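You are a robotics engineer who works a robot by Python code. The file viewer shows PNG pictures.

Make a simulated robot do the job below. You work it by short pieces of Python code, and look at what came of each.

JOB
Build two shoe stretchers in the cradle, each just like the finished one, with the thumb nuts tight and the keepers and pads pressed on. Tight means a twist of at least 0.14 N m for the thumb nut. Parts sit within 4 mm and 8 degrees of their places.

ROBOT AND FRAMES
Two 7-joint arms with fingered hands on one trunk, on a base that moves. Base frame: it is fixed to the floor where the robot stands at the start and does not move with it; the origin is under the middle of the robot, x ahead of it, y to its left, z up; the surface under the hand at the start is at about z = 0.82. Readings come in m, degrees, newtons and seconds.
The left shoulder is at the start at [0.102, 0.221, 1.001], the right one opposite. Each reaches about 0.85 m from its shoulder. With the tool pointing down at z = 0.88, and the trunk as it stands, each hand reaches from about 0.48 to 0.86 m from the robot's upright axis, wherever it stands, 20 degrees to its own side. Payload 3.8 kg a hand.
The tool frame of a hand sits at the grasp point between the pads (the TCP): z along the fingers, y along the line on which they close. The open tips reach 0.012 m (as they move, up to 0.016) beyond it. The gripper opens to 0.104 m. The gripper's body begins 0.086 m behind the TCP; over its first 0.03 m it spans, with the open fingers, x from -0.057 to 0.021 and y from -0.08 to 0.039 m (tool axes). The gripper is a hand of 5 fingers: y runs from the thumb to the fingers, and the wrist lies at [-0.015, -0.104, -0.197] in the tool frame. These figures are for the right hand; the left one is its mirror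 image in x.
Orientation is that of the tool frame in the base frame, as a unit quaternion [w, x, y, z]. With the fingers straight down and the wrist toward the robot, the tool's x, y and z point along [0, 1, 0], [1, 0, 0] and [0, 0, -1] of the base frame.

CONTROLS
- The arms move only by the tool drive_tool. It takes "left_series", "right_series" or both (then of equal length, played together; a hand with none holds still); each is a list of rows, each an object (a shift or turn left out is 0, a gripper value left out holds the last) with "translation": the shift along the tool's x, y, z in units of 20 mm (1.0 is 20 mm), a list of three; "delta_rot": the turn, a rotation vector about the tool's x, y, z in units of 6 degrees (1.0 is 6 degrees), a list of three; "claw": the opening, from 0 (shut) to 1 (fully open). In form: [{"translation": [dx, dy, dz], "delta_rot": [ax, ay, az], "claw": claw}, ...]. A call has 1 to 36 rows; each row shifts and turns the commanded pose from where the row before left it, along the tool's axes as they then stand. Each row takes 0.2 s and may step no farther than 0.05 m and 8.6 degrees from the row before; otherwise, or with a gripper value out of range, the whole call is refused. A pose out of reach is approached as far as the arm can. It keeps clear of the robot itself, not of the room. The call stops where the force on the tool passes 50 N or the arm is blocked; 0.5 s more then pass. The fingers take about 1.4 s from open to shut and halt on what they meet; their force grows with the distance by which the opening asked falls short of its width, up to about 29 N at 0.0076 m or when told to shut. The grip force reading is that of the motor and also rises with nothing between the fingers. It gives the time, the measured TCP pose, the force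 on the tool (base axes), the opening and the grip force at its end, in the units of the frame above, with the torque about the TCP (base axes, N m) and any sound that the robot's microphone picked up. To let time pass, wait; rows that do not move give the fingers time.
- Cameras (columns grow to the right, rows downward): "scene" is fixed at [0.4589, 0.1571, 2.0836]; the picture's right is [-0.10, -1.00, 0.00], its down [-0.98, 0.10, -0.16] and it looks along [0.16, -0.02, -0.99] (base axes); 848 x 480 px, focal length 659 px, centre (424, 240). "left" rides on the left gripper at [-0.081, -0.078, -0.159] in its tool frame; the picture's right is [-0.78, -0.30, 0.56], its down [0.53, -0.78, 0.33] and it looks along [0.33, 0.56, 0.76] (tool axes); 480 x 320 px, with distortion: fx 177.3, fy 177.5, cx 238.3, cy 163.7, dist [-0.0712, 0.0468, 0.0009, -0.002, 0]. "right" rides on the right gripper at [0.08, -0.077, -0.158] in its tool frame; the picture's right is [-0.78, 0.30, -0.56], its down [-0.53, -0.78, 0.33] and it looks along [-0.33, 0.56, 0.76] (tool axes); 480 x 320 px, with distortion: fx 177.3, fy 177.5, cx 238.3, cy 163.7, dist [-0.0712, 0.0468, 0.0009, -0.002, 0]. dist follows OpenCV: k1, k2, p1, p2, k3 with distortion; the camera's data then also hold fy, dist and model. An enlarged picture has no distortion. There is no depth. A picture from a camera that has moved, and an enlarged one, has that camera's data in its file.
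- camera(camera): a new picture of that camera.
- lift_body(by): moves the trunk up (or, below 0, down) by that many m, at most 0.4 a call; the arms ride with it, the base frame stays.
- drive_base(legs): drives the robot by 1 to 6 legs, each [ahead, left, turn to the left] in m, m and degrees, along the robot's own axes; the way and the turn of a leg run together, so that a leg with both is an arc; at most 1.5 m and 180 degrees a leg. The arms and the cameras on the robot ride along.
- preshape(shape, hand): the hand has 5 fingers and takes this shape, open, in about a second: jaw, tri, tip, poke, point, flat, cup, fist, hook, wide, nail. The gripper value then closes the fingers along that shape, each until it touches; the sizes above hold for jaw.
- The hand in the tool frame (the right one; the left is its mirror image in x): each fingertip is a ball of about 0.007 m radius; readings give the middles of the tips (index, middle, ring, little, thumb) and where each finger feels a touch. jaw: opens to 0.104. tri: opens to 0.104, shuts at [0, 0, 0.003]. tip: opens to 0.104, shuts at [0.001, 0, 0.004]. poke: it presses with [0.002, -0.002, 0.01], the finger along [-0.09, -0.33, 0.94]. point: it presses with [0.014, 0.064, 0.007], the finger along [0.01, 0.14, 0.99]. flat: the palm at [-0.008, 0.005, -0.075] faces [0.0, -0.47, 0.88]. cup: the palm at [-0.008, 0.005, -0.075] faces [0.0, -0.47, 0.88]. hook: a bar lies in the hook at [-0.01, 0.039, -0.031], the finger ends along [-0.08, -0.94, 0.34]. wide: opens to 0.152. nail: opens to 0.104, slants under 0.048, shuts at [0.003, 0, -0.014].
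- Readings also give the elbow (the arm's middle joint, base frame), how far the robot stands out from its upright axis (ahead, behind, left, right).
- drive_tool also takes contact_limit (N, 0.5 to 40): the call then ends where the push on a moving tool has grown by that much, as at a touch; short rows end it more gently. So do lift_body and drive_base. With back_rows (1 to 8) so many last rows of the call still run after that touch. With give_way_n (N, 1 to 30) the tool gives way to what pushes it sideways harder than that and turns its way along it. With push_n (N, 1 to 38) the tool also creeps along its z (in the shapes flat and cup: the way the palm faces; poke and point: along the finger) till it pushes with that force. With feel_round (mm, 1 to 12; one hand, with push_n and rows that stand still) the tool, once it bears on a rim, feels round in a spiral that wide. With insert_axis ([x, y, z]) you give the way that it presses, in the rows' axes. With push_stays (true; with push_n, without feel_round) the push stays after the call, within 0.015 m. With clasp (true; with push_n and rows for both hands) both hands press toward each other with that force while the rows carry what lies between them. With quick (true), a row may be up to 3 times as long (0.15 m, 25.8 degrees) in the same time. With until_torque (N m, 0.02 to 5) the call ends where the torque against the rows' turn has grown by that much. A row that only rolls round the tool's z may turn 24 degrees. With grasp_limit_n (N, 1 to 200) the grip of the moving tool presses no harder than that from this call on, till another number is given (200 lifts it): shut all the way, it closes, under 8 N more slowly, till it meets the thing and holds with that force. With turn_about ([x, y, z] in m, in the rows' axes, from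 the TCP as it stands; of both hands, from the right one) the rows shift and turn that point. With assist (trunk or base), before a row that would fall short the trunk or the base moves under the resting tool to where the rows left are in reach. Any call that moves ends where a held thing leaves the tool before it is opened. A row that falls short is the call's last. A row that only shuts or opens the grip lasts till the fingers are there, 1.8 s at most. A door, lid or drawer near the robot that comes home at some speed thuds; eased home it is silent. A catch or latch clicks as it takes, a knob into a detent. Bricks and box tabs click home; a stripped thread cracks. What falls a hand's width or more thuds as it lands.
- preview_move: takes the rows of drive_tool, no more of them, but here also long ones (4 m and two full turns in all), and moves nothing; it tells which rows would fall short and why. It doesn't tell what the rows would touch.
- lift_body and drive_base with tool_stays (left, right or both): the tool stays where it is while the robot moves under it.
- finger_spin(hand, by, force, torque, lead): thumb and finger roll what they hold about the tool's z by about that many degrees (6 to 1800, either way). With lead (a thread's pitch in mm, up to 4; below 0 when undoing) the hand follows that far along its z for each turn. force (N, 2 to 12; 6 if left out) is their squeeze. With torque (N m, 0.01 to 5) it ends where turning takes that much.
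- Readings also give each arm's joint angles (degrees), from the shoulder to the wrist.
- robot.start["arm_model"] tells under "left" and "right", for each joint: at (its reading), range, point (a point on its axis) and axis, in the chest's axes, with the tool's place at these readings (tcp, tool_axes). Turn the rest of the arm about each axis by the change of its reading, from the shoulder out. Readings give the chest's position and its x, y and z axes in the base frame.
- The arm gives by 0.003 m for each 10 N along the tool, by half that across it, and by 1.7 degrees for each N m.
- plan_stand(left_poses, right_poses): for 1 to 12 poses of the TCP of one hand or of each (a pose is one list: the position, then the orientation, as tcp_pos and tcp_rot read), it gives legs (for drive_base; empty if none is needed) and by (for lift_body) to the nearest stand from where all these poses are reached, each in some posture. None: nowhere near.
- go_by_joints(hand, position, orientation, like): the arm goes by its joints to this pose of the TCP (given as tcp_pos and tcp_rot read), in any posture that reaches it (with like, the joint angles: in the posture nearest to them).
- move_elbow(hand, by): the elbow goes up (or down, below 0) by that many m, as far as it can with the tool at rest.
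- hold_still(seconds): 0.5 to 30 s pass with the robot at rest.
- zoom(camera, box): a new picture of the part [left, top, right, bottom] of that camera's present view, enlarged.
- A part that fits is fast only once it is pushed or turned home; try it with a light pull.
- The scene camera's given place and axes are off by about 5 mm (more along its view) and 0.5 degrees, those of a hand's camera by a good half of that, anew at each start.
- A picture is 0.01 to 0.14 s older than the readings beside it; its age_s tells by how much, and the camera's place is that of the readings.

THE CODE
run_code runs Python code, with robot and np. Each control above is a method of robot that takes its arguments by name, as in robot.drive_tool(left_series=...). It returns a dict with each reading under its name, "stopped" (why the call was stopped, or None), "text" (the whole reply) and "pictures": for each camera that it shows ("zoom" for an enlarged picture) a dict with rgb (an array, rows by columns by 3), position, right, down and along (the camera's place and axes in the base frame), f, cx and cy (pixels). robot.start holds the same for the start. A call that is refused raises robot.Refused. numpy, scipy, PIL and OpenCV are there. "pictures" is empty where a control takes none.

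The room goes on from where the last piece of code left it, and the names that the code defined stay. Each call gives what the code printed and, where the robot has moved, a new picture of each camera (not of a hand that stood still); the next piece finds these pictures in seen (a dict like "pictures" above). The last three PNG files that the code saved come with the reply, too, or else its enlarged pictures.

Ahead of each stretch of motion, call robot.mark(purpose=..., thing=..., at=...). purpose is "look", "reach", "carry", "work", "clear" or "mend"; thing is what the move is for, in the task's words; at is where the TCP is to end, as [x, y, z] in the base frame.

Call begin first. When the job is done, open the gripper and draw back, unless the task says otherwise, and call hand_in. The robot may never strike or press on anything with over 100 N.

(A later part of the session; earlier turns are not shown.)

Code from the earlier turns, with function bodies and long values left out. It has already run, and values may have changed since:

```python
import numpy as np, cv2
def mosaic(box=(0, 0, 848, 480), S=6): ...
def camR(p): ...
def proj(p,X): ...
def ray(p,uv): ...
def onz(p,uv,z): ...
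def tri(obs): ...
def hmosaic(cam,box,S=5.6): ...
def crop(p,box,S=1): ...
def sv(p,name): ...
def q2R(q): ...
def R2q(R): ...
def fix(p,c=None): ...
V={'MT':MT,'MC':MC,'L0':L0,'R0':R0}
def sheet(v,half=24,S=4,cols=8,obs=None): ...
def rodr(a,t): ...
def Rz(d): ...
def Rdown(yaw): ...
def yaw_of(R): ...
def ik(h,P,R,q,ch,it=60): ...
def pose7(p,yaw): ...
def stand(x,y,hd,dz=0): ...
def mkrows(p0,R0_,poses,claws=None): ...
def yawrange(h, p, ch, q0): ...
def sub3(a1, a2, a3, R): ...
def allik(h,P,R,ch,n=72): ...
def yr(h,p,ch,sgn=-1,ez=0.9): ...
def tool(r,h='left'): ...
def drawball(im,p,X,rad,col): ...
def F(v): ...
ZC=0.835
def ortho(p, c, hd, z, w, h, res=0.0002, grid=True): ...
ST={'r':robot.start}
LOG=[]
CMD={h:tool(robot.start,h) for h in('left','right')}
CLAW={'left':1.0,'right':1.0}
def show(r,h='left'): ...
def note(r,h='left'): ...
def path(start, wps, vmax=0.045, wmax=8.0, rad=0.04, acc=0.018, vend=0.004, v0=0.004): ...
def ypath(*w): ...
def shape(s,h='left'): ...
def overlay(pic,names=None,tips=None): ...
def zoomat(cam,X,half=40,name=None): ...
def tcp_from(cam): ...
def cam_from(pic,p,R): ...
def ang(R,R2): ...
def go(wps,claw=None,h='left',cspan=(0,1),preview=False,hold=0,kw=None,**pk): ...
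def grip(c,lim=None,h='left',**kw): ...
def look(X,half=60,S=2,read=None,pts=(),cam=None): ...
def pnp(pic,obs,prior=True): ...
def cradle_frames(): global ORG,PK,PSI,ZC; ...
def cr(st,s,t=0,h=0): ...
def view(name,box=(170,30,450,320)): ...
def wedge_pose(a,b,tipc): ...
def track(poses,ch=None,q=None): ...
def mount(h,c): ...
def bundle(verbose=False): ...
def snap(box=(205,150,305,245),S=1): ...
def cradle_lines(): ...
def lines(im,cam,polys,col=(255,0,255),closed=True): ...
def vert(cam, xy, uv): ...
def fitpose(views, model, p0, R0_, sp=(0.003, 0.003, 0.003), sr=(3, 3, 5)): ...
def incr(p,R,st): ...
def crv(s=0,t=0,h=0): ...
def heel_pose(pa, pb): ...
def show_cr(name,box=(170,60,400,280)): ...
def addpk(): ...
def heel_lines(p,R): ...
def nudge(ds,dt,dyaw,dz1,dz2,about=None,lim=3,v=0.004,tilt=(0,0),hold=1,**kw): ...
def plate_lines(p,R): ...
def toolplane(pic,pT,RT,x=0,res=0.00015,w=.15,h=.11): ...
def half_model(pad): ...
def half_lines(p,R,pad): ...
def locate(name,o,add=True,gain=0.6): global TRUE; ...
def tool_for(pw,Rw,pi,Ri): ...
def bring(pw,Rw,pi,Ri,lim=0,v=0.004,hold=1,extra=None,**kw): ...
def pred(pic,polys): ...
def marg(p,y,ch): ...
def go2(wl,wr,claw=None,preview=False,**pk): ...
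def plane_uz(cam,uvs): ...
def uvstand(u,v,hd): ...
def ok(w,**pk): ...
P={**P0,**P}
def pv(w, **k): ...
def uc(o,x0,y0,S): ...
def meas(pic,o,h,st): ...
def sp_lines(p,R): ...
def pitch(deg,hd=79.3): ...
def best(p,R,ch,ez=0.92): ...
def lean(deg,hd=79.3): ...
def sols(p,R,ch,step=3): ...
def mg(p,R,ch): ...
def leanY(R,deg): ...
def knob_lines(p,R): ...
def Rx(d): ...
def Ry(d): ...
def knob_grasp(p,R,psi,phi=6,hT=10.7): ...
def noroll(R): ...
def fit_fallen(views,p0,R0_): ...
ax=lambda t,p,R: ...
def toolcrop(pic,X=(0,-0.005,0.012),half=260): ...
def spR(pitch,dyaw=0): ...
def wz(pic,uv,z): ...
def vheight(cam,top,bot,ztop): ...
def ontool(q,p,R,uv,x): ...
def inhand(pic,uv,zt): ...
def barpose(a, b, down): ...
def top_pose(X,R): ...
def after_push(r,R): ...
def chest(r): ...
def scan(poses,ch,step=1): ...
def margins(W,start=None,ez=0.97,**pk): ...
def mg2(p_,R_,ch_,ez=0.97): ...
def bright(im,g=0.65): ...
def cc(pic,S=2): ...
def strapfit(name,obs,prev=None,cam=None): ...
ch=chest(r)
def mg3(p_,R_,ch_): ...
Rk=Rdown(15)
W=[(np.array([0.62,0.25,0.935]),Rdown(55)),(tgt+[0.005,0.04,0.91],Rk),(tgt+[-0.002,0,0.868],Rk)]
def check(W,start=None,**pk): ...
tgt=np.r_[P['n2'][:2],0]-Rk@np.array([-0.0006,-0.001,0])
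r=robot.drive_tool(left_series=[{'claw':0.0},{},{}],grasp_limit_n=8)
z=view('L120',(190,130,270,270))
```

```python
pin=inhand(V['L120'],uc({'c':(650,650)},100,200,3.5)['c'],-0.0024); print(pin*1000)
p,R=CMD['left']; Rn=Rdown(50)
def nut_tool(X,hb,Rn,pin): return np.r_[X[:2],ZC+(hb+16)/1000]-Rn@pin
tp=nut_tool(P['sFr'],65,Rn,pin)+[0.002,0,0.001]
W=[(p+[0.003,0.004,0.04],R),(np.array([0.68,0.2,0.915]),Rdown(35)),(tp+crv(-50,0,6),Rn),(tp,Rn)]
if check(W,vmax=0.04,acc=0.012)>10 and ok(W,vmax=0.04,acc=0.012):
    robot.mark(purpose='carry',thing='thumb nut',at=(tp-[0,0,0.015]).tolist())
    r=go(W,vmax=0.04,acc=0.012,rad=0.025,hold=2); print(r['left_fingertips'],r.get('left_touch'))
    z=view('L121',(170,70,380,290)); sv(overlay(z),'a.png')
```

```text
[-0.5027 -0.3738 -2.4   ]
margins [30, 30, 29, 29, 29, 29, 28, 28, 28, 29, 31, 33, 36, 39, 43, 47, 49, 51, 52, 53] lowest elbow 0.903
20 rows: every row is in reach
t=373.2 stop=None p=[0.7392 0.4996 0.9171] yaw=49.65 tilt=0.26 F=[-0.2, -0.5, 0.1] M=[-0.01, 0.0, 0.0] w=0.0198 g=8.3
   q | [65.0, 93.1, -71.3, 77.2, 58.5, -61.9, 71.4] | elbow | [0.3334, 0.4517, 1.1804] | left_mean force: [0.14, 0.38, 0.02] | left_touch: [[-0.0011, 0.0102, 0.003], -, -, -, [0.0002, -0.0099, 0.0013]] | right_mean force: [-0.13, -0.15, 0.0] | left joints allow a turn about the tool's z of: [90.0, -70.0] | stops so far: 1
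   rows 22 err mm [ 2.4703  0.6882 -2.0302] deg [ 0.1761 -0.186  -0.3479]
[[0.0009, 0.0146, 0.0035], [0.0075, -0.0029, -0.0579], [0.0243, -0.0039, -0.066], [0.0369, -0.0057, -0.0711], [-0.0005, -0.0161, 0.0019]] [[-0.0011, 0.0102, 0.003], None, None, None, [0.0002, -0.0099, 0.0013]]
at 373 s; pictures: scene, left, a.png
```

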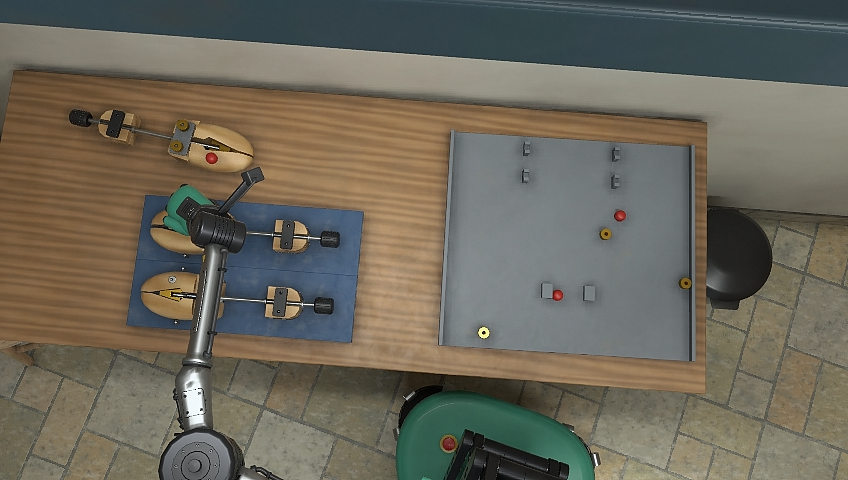

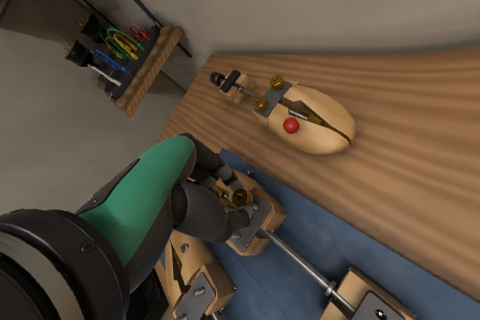

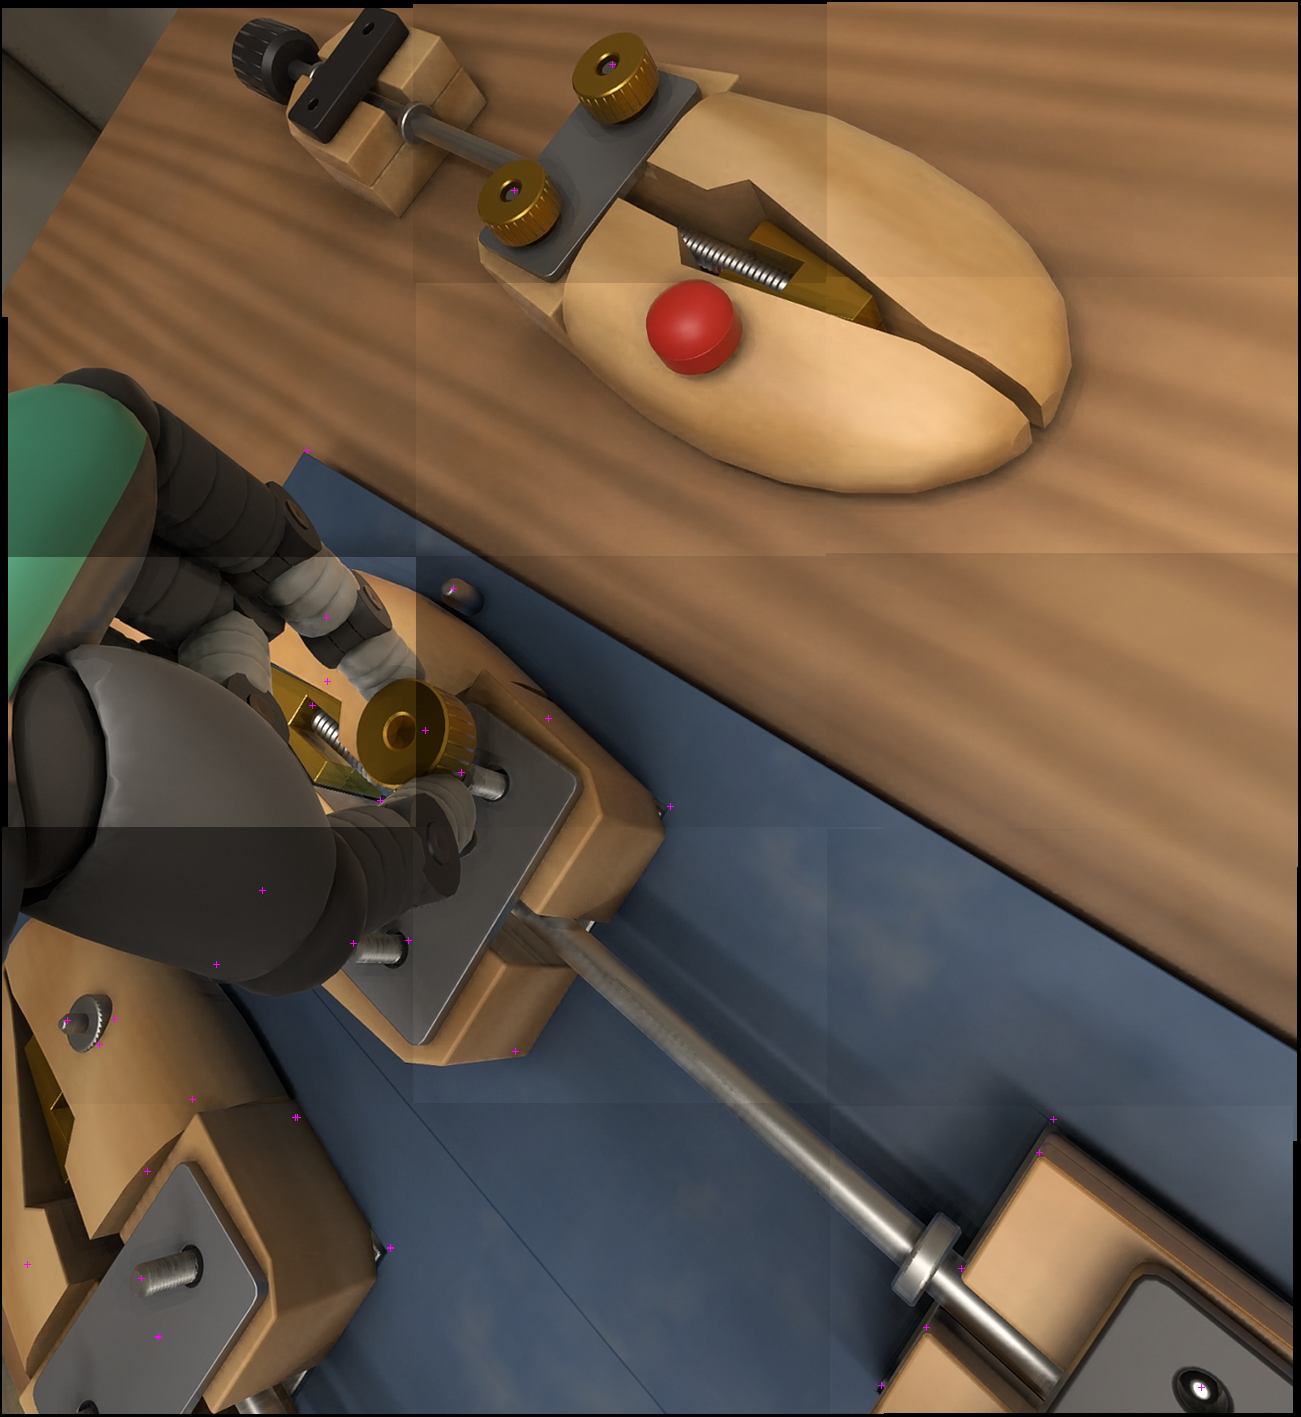

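```python
z=V['L121']
sv(bright(crop(z,(280,420,700,1000),2.8)['rgb']),'a.png')
sv(np.hstack([bright(crop(z,(30,980,430,1330),2.4)['rgb']),bright(crop(z,(980,1070,1260,1420),2.4)['rgb'])]),'b.png')
```

```text
at 373 s; pictures: a.png, b.png
```

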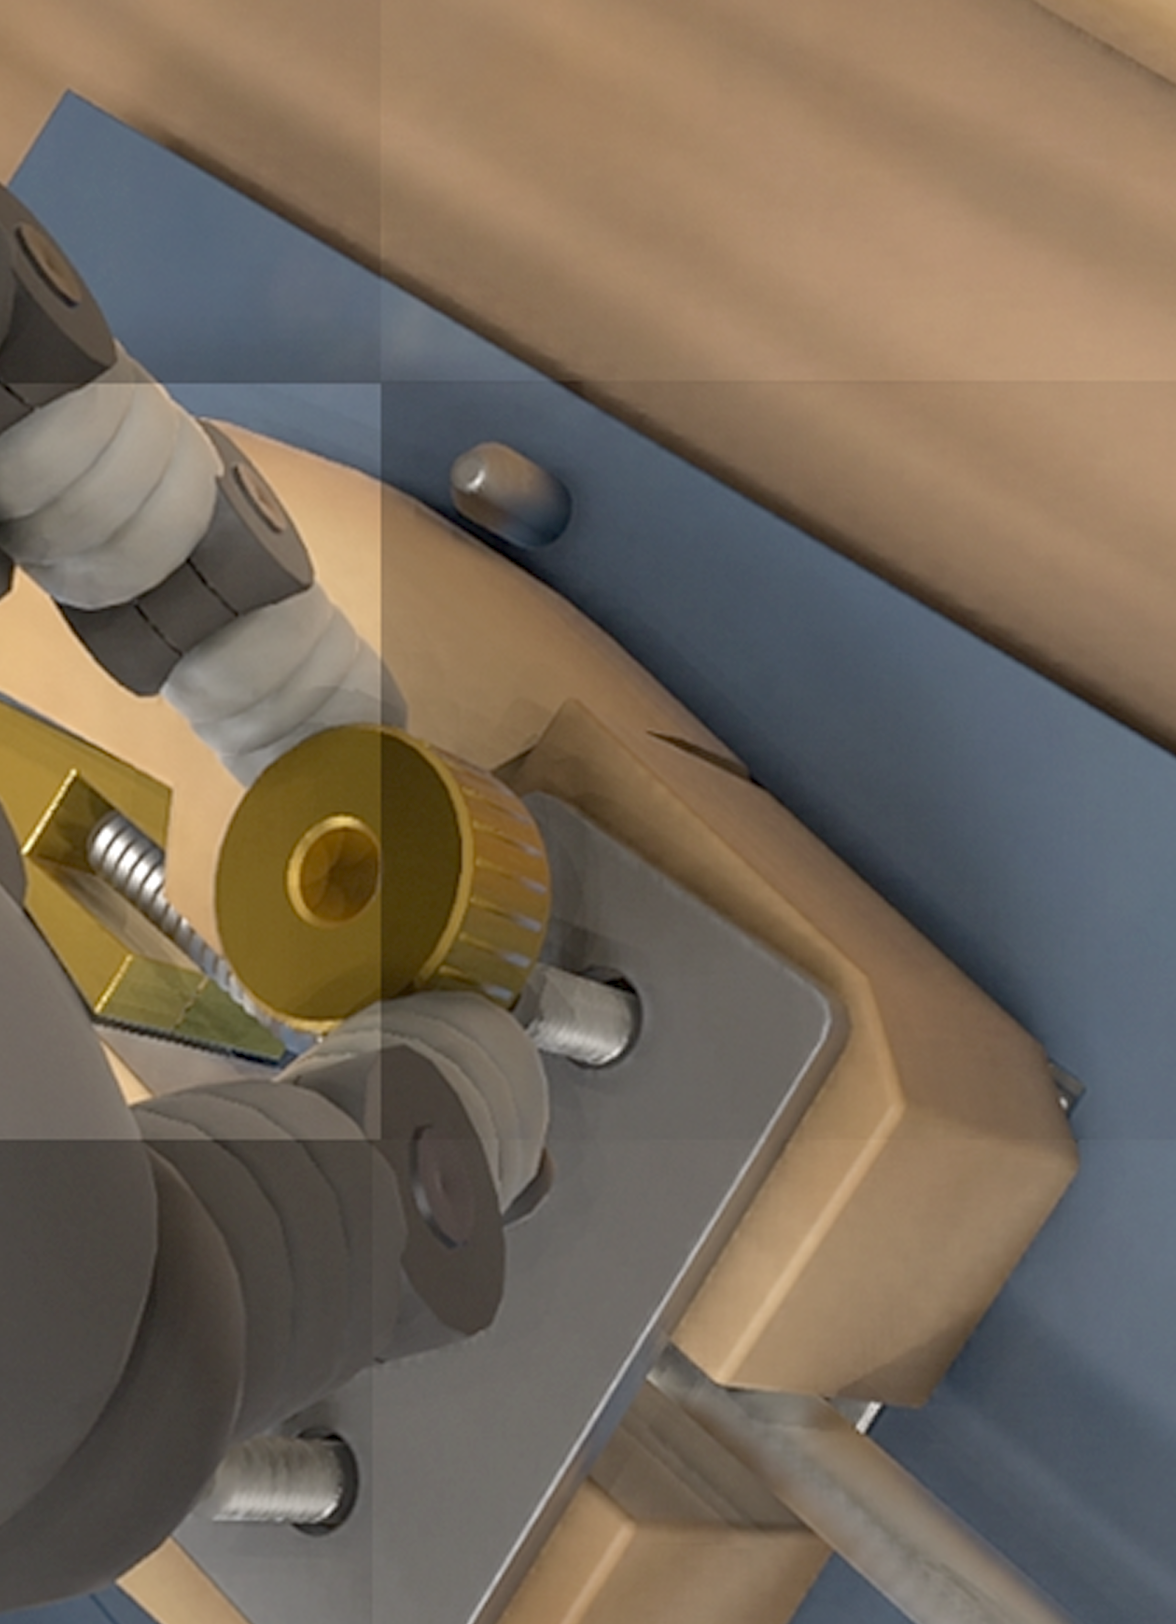

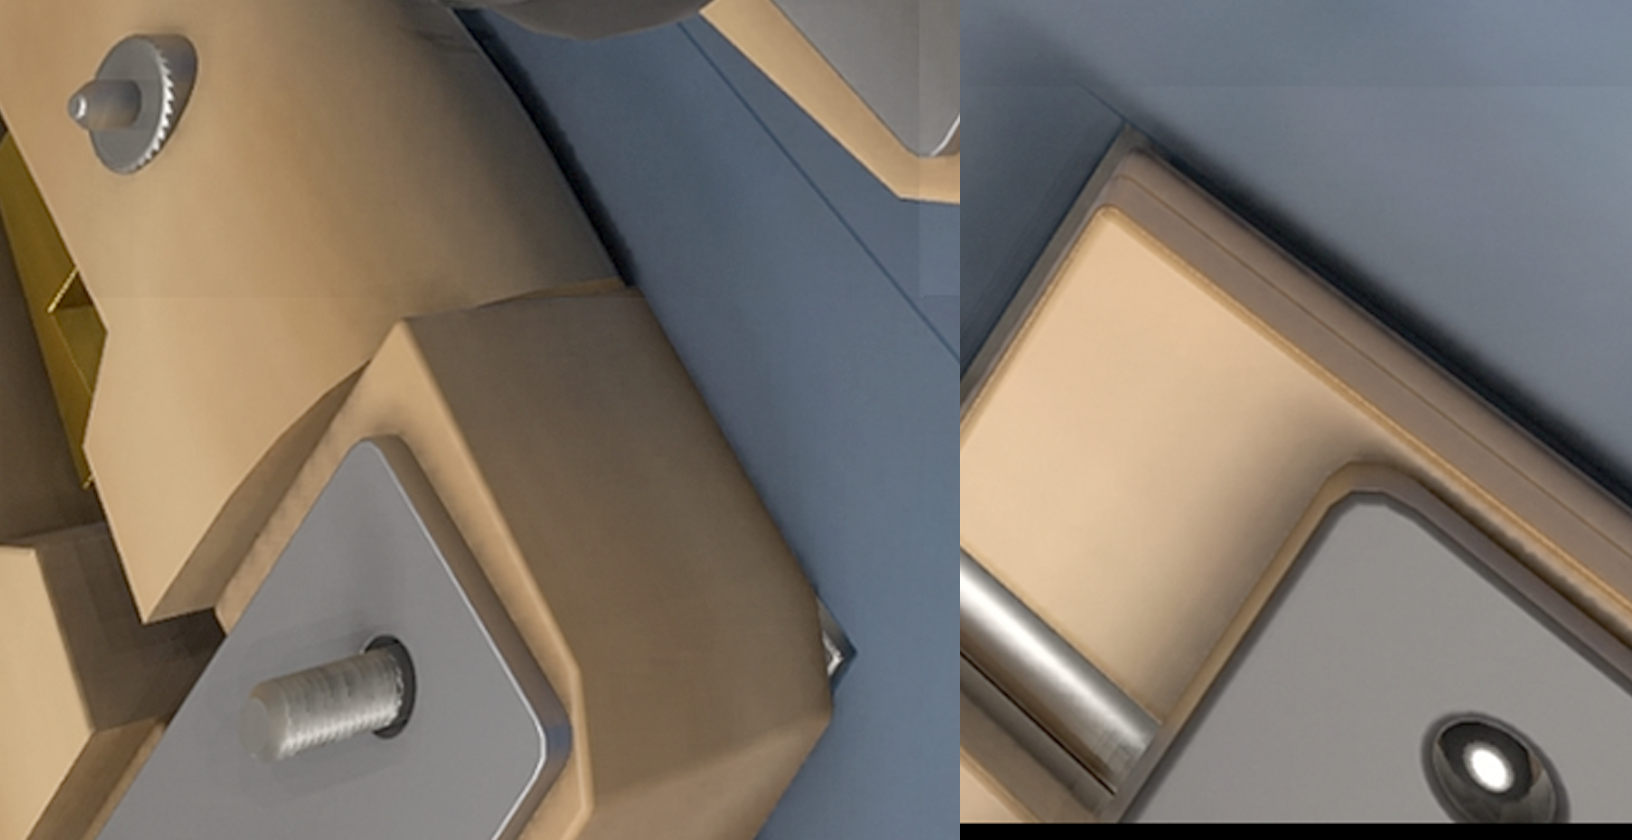

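```python
o=uc({'cFL':(69,90),'post0':(471,469),'Fp1':(1085,1088)},280,420,2.8)
o.update(uc({'padN':(78,107),'sNr':(256,727),'Np1':(858,653)},30,980,2.4)); o.update(uc({'pinFr':(1490-960,767),'hF_fr':(1107-960,205),'Fh0':(1127-960,119)},980,1070,2.4))
c=locate('L121',o,add=False,gain=0.0)
tt=np.linspace(0,2*np.pi,40)
def ring(X,r_,R=np.eye(3)): return X+np.c_[r_*np.cos(tt),r_*np.sin(tt),0*tt]/1000@R.T
def stud_lines(X): return [ring(X,2.1),ring(X-[0,0,.0015],3),ring(X-[0,0,.007],3),ring(X-[0,0,.0153],3)]
def nut_lines(X,R=np.eye(3)): return [ring(X,3.7,R),ring(X-R@[0,0,.0006],10,R),ring(X-R@[0,0,.0115],10,R)]
def nutshow(z,c,X,stud,box,S=4,R=np.eye(3)):
    zz=crop(z,box,S); cq=crop(dict(c,rgb=z['rgb']),box,S); im=bright(zz['rgb'])
    im=lines(im,cq,nut_lines(X,R),(0,255,0))
    for s_ in stud: im=lines(im,cq,stud_lines(P[s_]),(255,0,255))
    return im
def nutpos(c,uv,zt):
    p_,R_=tcp_from(c); d=camR(c).T@np.array([(uv[0]-c['cx'])/c['f'],(uv[1]-c['cy'])/c['f'],1]); o_=R_.T@(c['position']-p_); d=R_.T@d
    x=o_+d*(zt-o_[2])/d[2]; return p_+R_@x,x
X,x=nutpos(c,uc({'c':(335,870)},280,420,2.8)['c'],-0.0024); print(x*1000,incr(X,np.eye(3),'F')[0],incr(P['sFr'],np.eye(3),'F')[0])
sv(nutshow(z,c,X,['sFr','sFl'],(310,640,570,1000)),'a.png')
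```

```text
pnp res [-1.3, -0.5, 1.7, 1.5, 0.4, -0.6, 0.2, -0.2, -0.1, 0.3, -0.1, -0.9, -0.1, 0.8, -3.2, -1.4, 1.7, 0.8] d [0.2462 0.231  0.6966] [0.1007 0.1745 0.071 ]
  vision tcp [0.7374 0.4996 0.917 ] yaw 49.62 minus cmd [ 0.7053  0.6712 -2.1744] [ 0.1694 -0.159  -0.382 ] minus reading [-1.765  -0.017  -0.1442]
[-1.182   1.1063 -2.4   ] [  1.7  -24.34  79.83] [ -0.39 -20.49  57.  ]
at 373 s; pictures: a.png
```

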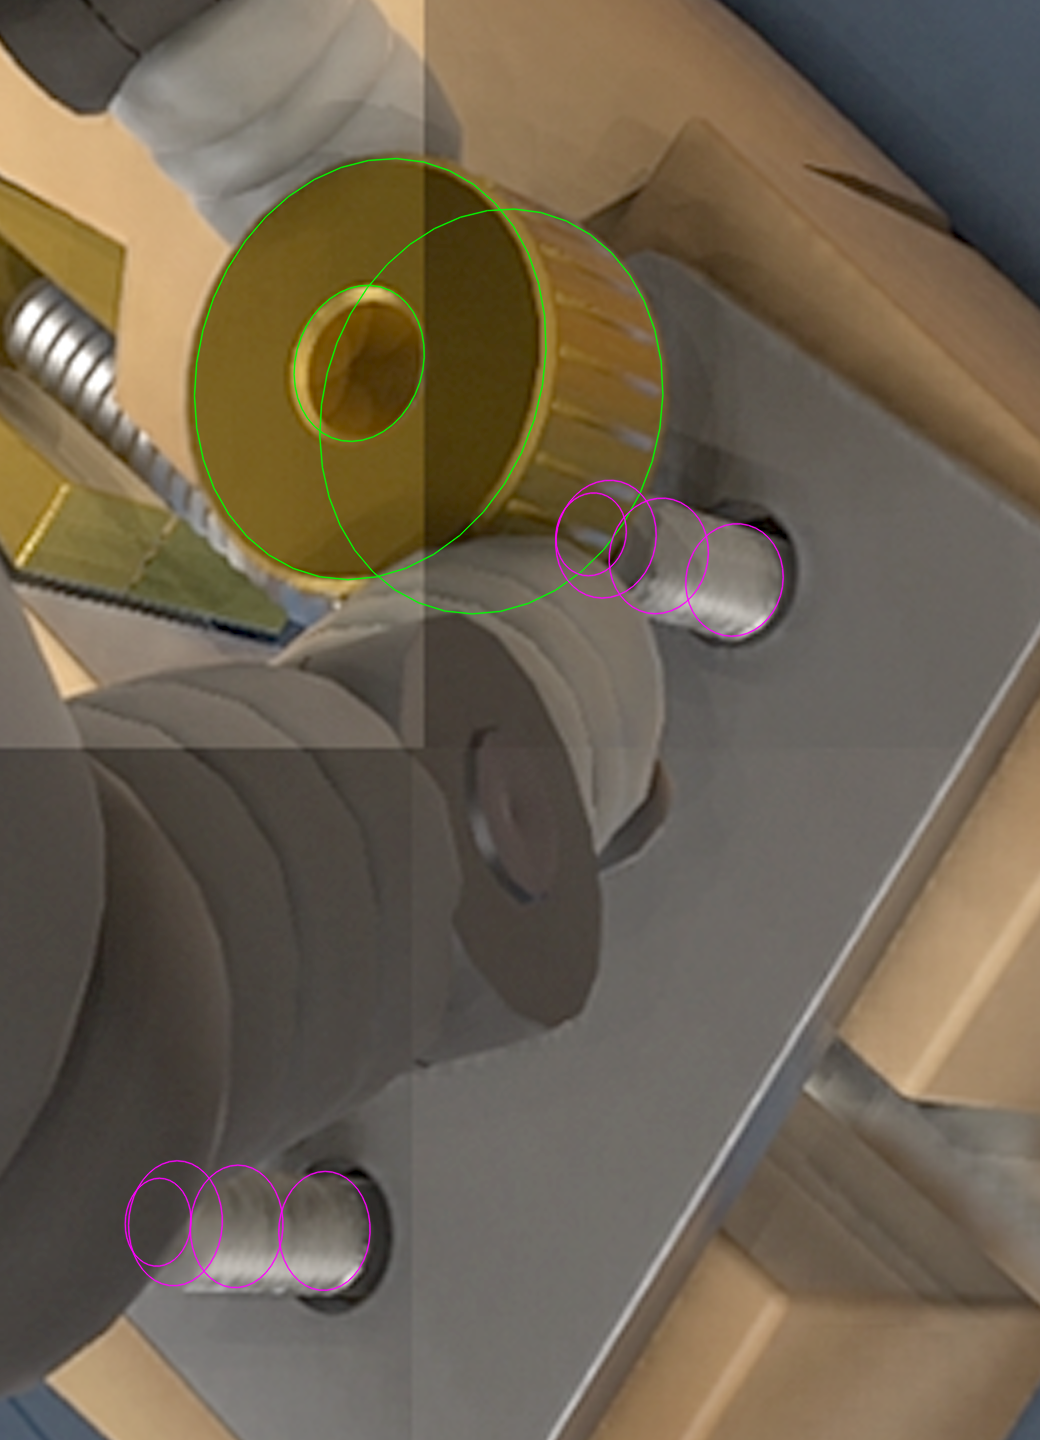

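```python
pc,Rc=CMD['left']; dxy=np.r_[(P['sFr']-X)[:2],0]; hb=(X[2]-ZC)*1000-16
W=[(pc+dxy+[0,0,(59.5-hb)/1000],Rc),(pc+dxy+[0,0,(43-hb)/1000],Rc)]
r=go(W,kw={'contact_limit':3},vmax=0.003,rad=0.001,hold=1,v0=0.002,vend=0.002); print(r.get('left_touch'))
off=W[0][0][:2].copy()
print('nut bottom h',(tool(r)[0][2]-0.0136-ZC)*1000)
z=view('L122',(170,70,380,290)); sv(overlay(z),'a.png'); sv(bright(crop(z,(280,420,700,1000),2.8)['rgb']),'b.png')
```

```text
t=375.2 stop=None p=[0.7326 0.4981 0.8977] yaw=49.87 tilt=0.36 F=[0.3, 0.4, 2.5] M=[0.05, 0.01, 0.02] w=0.0206 g=8.0
   q | [63.3, 92.9, -72.8, 77.3, 58.6, -59.2, 73.6] | elbow | [0.3341, 0.4491, 1.1775] | left_touch: [[-0.0016, 0.0099, 0.0028], -, -, -, [-0.0003, -0.0102, 0.0024]] | left joints allow a turn about the tool's z of: [90.0, -70.0] | stops so far: 1
   rows 9 err mm [ 0.0412  0.5387 -0.5998] deg [-0.2253 -0.2839 -0.1327]
[[-0.0016, 0.0099, 0.0028], None, None, None, [-0.0003, -0.0102, 0.0024]]
nut bottom h 44.569801476499585
at 375 s; pictures: scene, left, a.png, b.png
```

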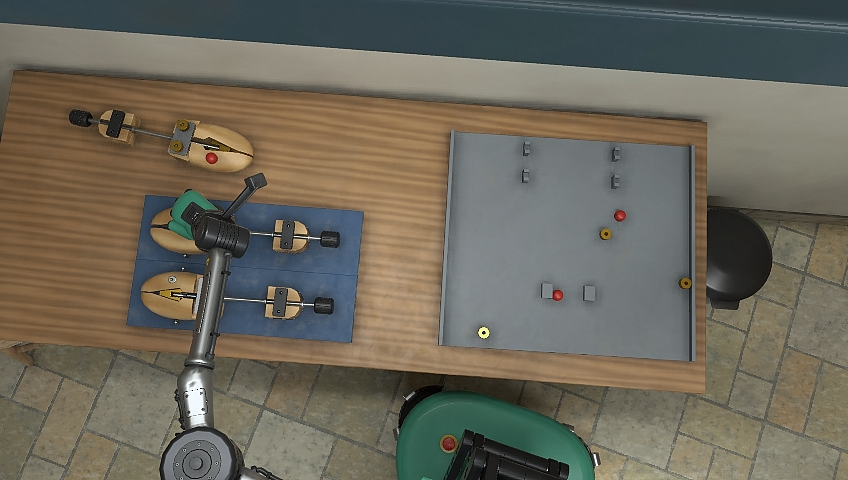

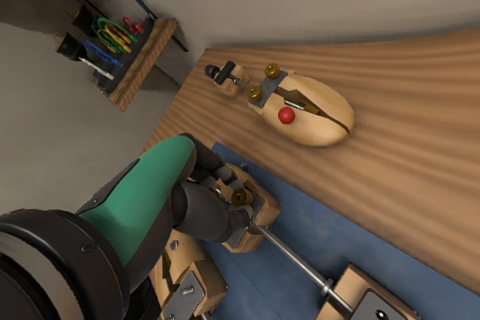

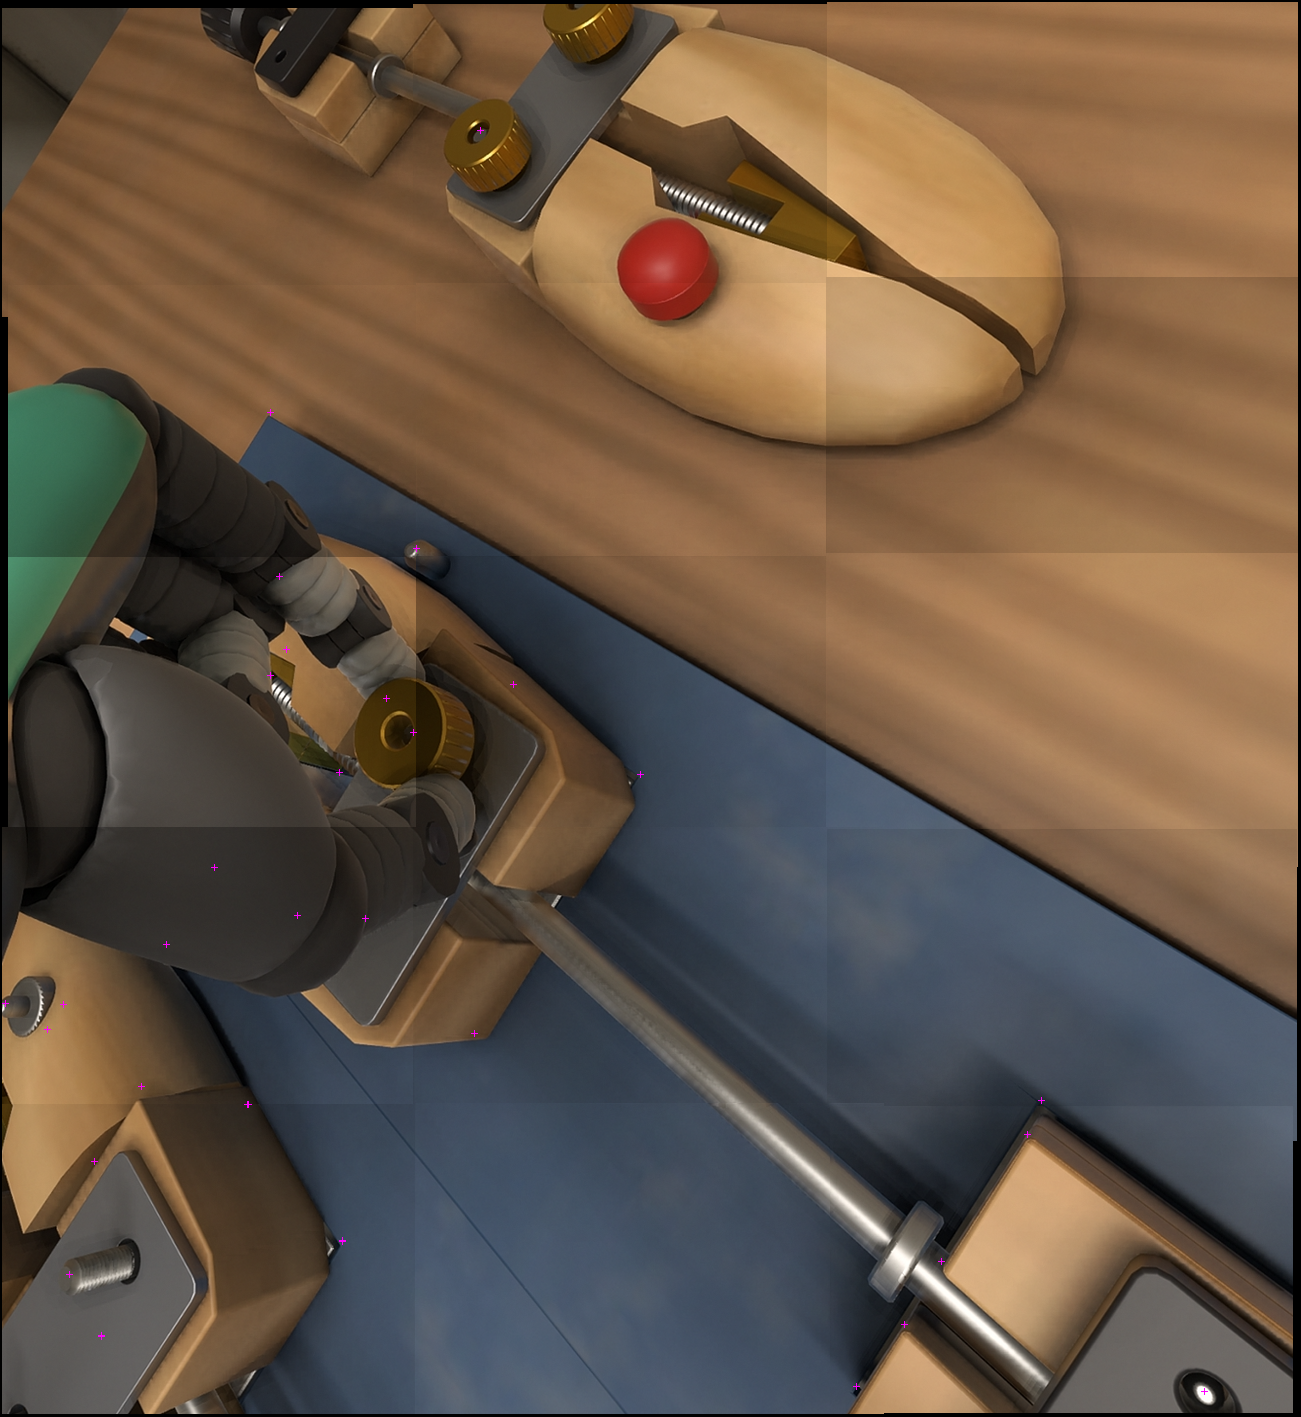

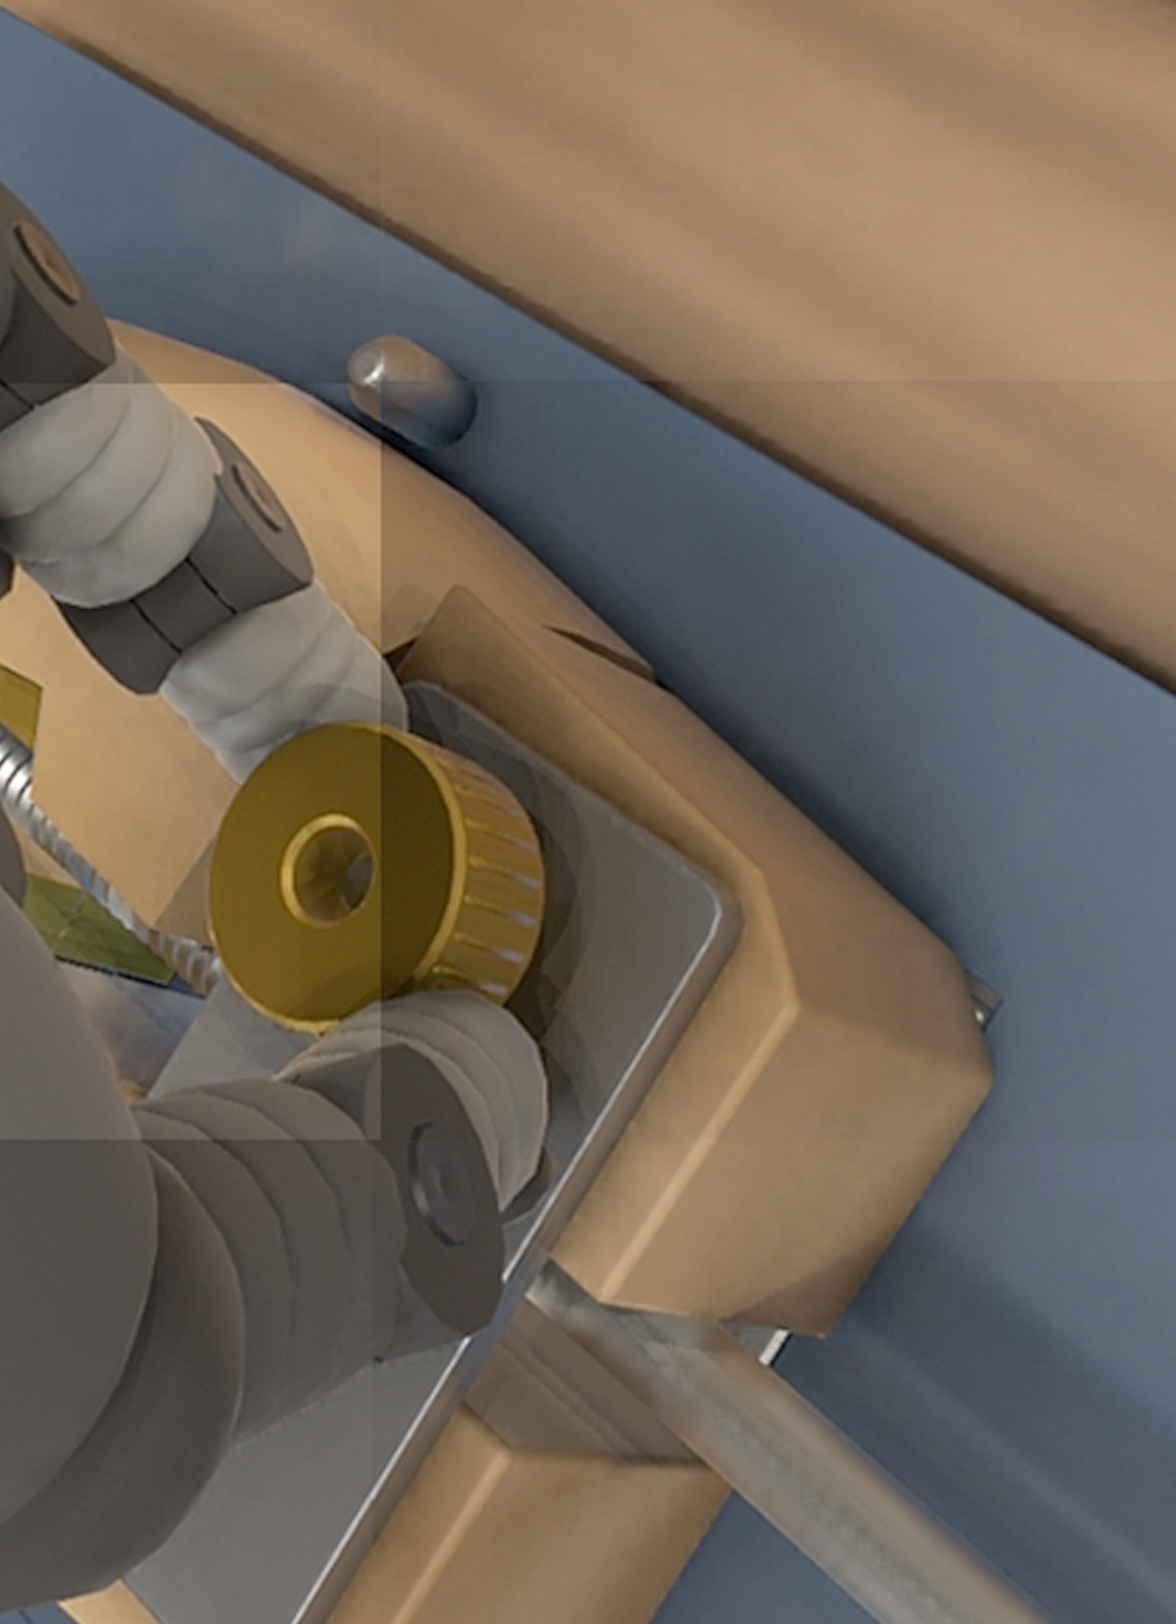

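```python
import inspect
robot.mark(purpose='work', thing='thumb nut', at=[0.7326,0.4981,0.894])
r=robot.finger_spin(hand='left', by=1800, lead=1.0, force=8, torque=0.2)
print(r['text'])
ST['r']=r; LOG.append({k:v for k,v in r.items() if k!='pictures'})
z=view('sp1',(170,70,380,290))
sv(bright(z['rgb']),'a.png') if False else None
from PIL import Image
Image.fromarray(bright(z['rgb'])).save('a.png')
```

```text
clock: 445.2
left_tcp_pos: [0.729, 0.4727, 0.893]
left_tcp_rot: [0.009, 0.846, 0.533, -0.006]
left_force: [-0.7, -6.9, 2.9]
left_mean force: [0.02, -4.29, 1.76]
left_moment: [-0.03, 0.06, 0.2]
left_gripper_width: 0.0287
left_grasp_force: 0.1
left_shape: tip
left_fingertips: [[0.0, 0.0215, 0.0048], [0.0082, -0.0044, -0.0474], [0.0253, -0.007, -0.0553], [0.0353, -0.0094, -0.0618], [-0.0018, -0.0239, 0.0025]]
left_touch: [-, -, -, -, [0.0036, -0.027, 0.0091]]
left_joint angles: [65.1, 92.6, -79.4, 58.5, 133.2, -46.5, -52.2]
left_elbow: [0.335, 0.4523, 1.1745]
right_tcp_pos: [0.2388, -0.4754, 1.2588]
right_tcp_rot: [-0.002, 0.888, 0.46, -0.001]
right_force: [-0.7, 0.7, -0.4]
right_mean force: [-0.1, -0.03, -0.05]
right_moment: [0.02, -0.01, -0.01]
right_gripper_width: 0.1037
right_grasp_force: 0.1
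right_shape: jaw
right_fingertips: [[0.0063, 0.0583, 0.0026], [-0.0116, 0.0586, 0.0045], [-0.0284, 0.0588, -0.0004], [-0.0434, 0.0569, -0.0194], [0.0006, -0.0595, 0.0018]]
right_joint angles: [105.8, 82.4, -44.3, 116.6, -89.7, 111.9, -139.9]
right_elbow: [-0.0615, -0.4931, 1.2059]
trunk travel left (down, up): [-0.254, 0.203]
robot x, y, heading: [0.0674, 0.0036, -25.0]
stands out: [0.45, 0.381, 0.773, 0.578]
chest position: [0.0688, 0.0064, 1.1814]
chest axes: [[0.901, -0.4198, -0.1092], [0.4225, 0.9064, 0.0012], [0.0985, -0.0472, 0.994]]
stops so far: 1
fingers rolled: 1130.0
strokes: 28
stopped: it turns too hard, or the strokes slip, at about 0.11 N m
at 445 s; pictures: scene, left, a.png
```

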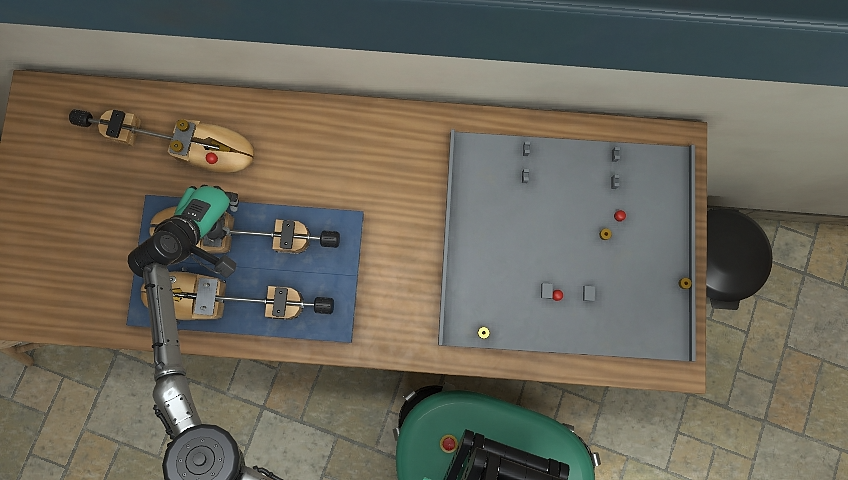

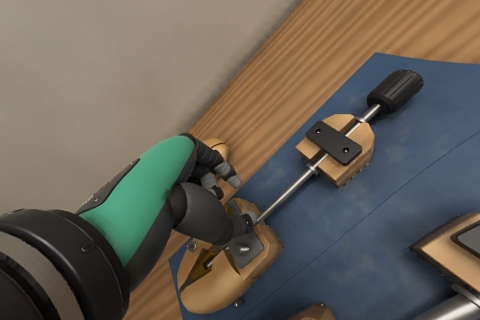

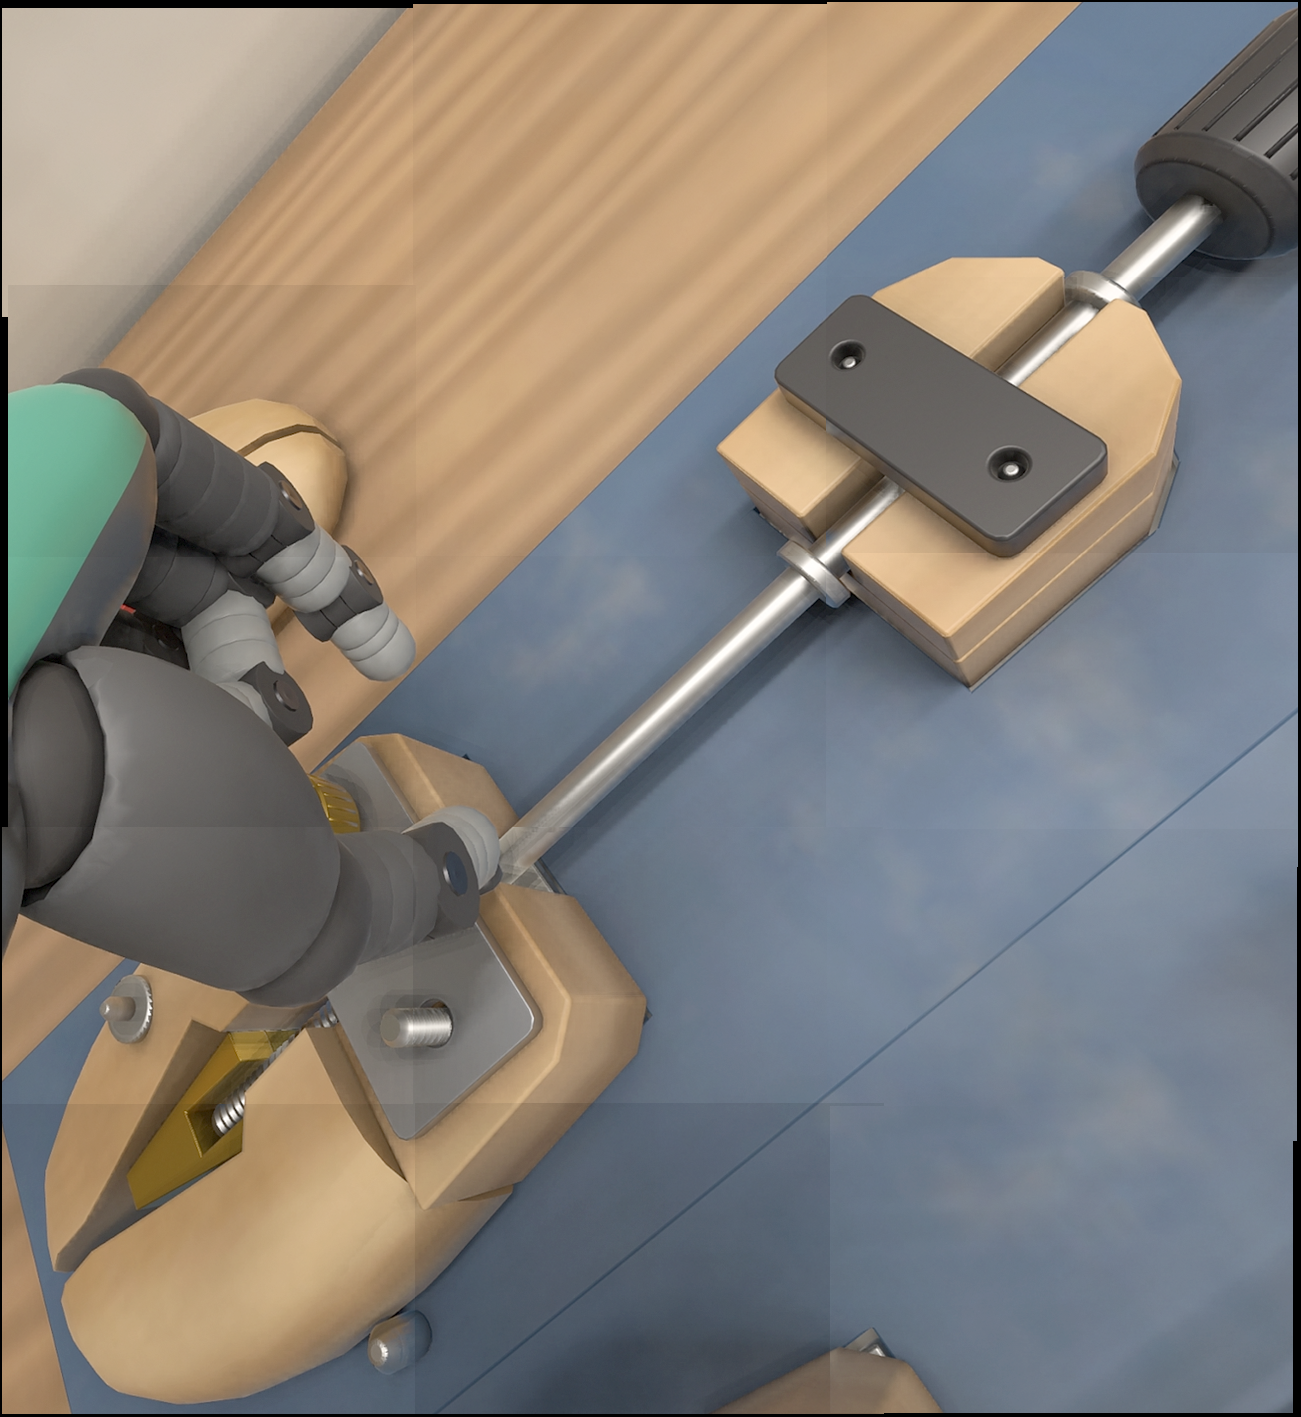

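```python
r=ST['r']; p,R=tool(r); print(p,yaw_of(R))
tips=np.array(r['left_fingertips'])
def stc(X,st='F'):
    o=cr(st,0,0,0); es=(cr(st,1,0,0)-o)*1000; et=(cr(st,0,1,0)-o)*1000
    d=(np.array(X)-o)*1000
    return np.round([d@es,d@et,d[2]],1)
print('tcp',stc(p))
for i in (0,4): print('tip',i,stc(p+R@tips[i]))
print('touch',stc(p+R@np.array([0.0036,-0.027,0.0091])))
for n in ['sFr','sFl','padF']: print(n,P[n],stc(P[n]))
print(sorted(P.keys()))
z=zoomat('scene',P['sFl'],50)
```

```text
[0.729  0.4727 0.893 ] -25.57120760881614
tcp [-26.6 -19.4  53.5]
tip 0 [-32.3 -40.2  48.9]
tip 4 [-22.3   4.1  50.8]
touch [-16.4   5.7  44.1]
sFr [0.7349 0.4983 0.8965] [ -0.4 -20.5  57. ]
sFl [0.6937 0.5062 0.8965] [-0.3 21.5 57. ]
padF [0.7533 0.5611 0.8845] [ 64.7 -26.9  45. ]
['Fh0', 'Fh1', 'Fh2', 'Fh3', 'Fh4', 'Fh5', 'Fh6', 'Fh7', 'Fp0', 'Fp1', 'Fp2', 'Fp3', 'Fw0', 'Fw1', 'Fw2', 'Fw3', 'Nh0', 'Nh1', 'Nh2', 'Nh3', 'Nh4', 'Nh5', 'Nh6', 'Nh7', 'Np0', 'Np1', 'Np2', 'Np3', 'Nw0', 'Nw1', 'Nw2', 'Nw3', 'cFL', 'cFR', 'cNL', 'cNR', 'cNRb', 'hF_fl', 'hF_fr', 'hF_gfl', 'hF_gfr', 'hF_grl', 'hF_grr', 'hN_fl', 'hN_fr', 'hN_gfl', 'hN_gfr', 'hN_grl', 'hN_grr', 'mn1', 'mn2', 'n1', 'n2', 'n3', 'n4', 'padF', 'padN', 'pd1', 'pd2', 'pinFl', 'pinFr', 'pinNl', 'pinNr', 'pkN1', 'pkN2', 'pkN3', 'pkN4', 'post0', 'post1', 'post2', 'post3', 'sFl', 'sFr', 'sNl', 'sNr', 'seamR', 'spfa1', 'spfa2', 'spfa3', 'spfa4', 'spfb1', 'spfb2', 'spfb3', 'spfb4']
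at 445 s; pictures: 2062_zoom.png
```

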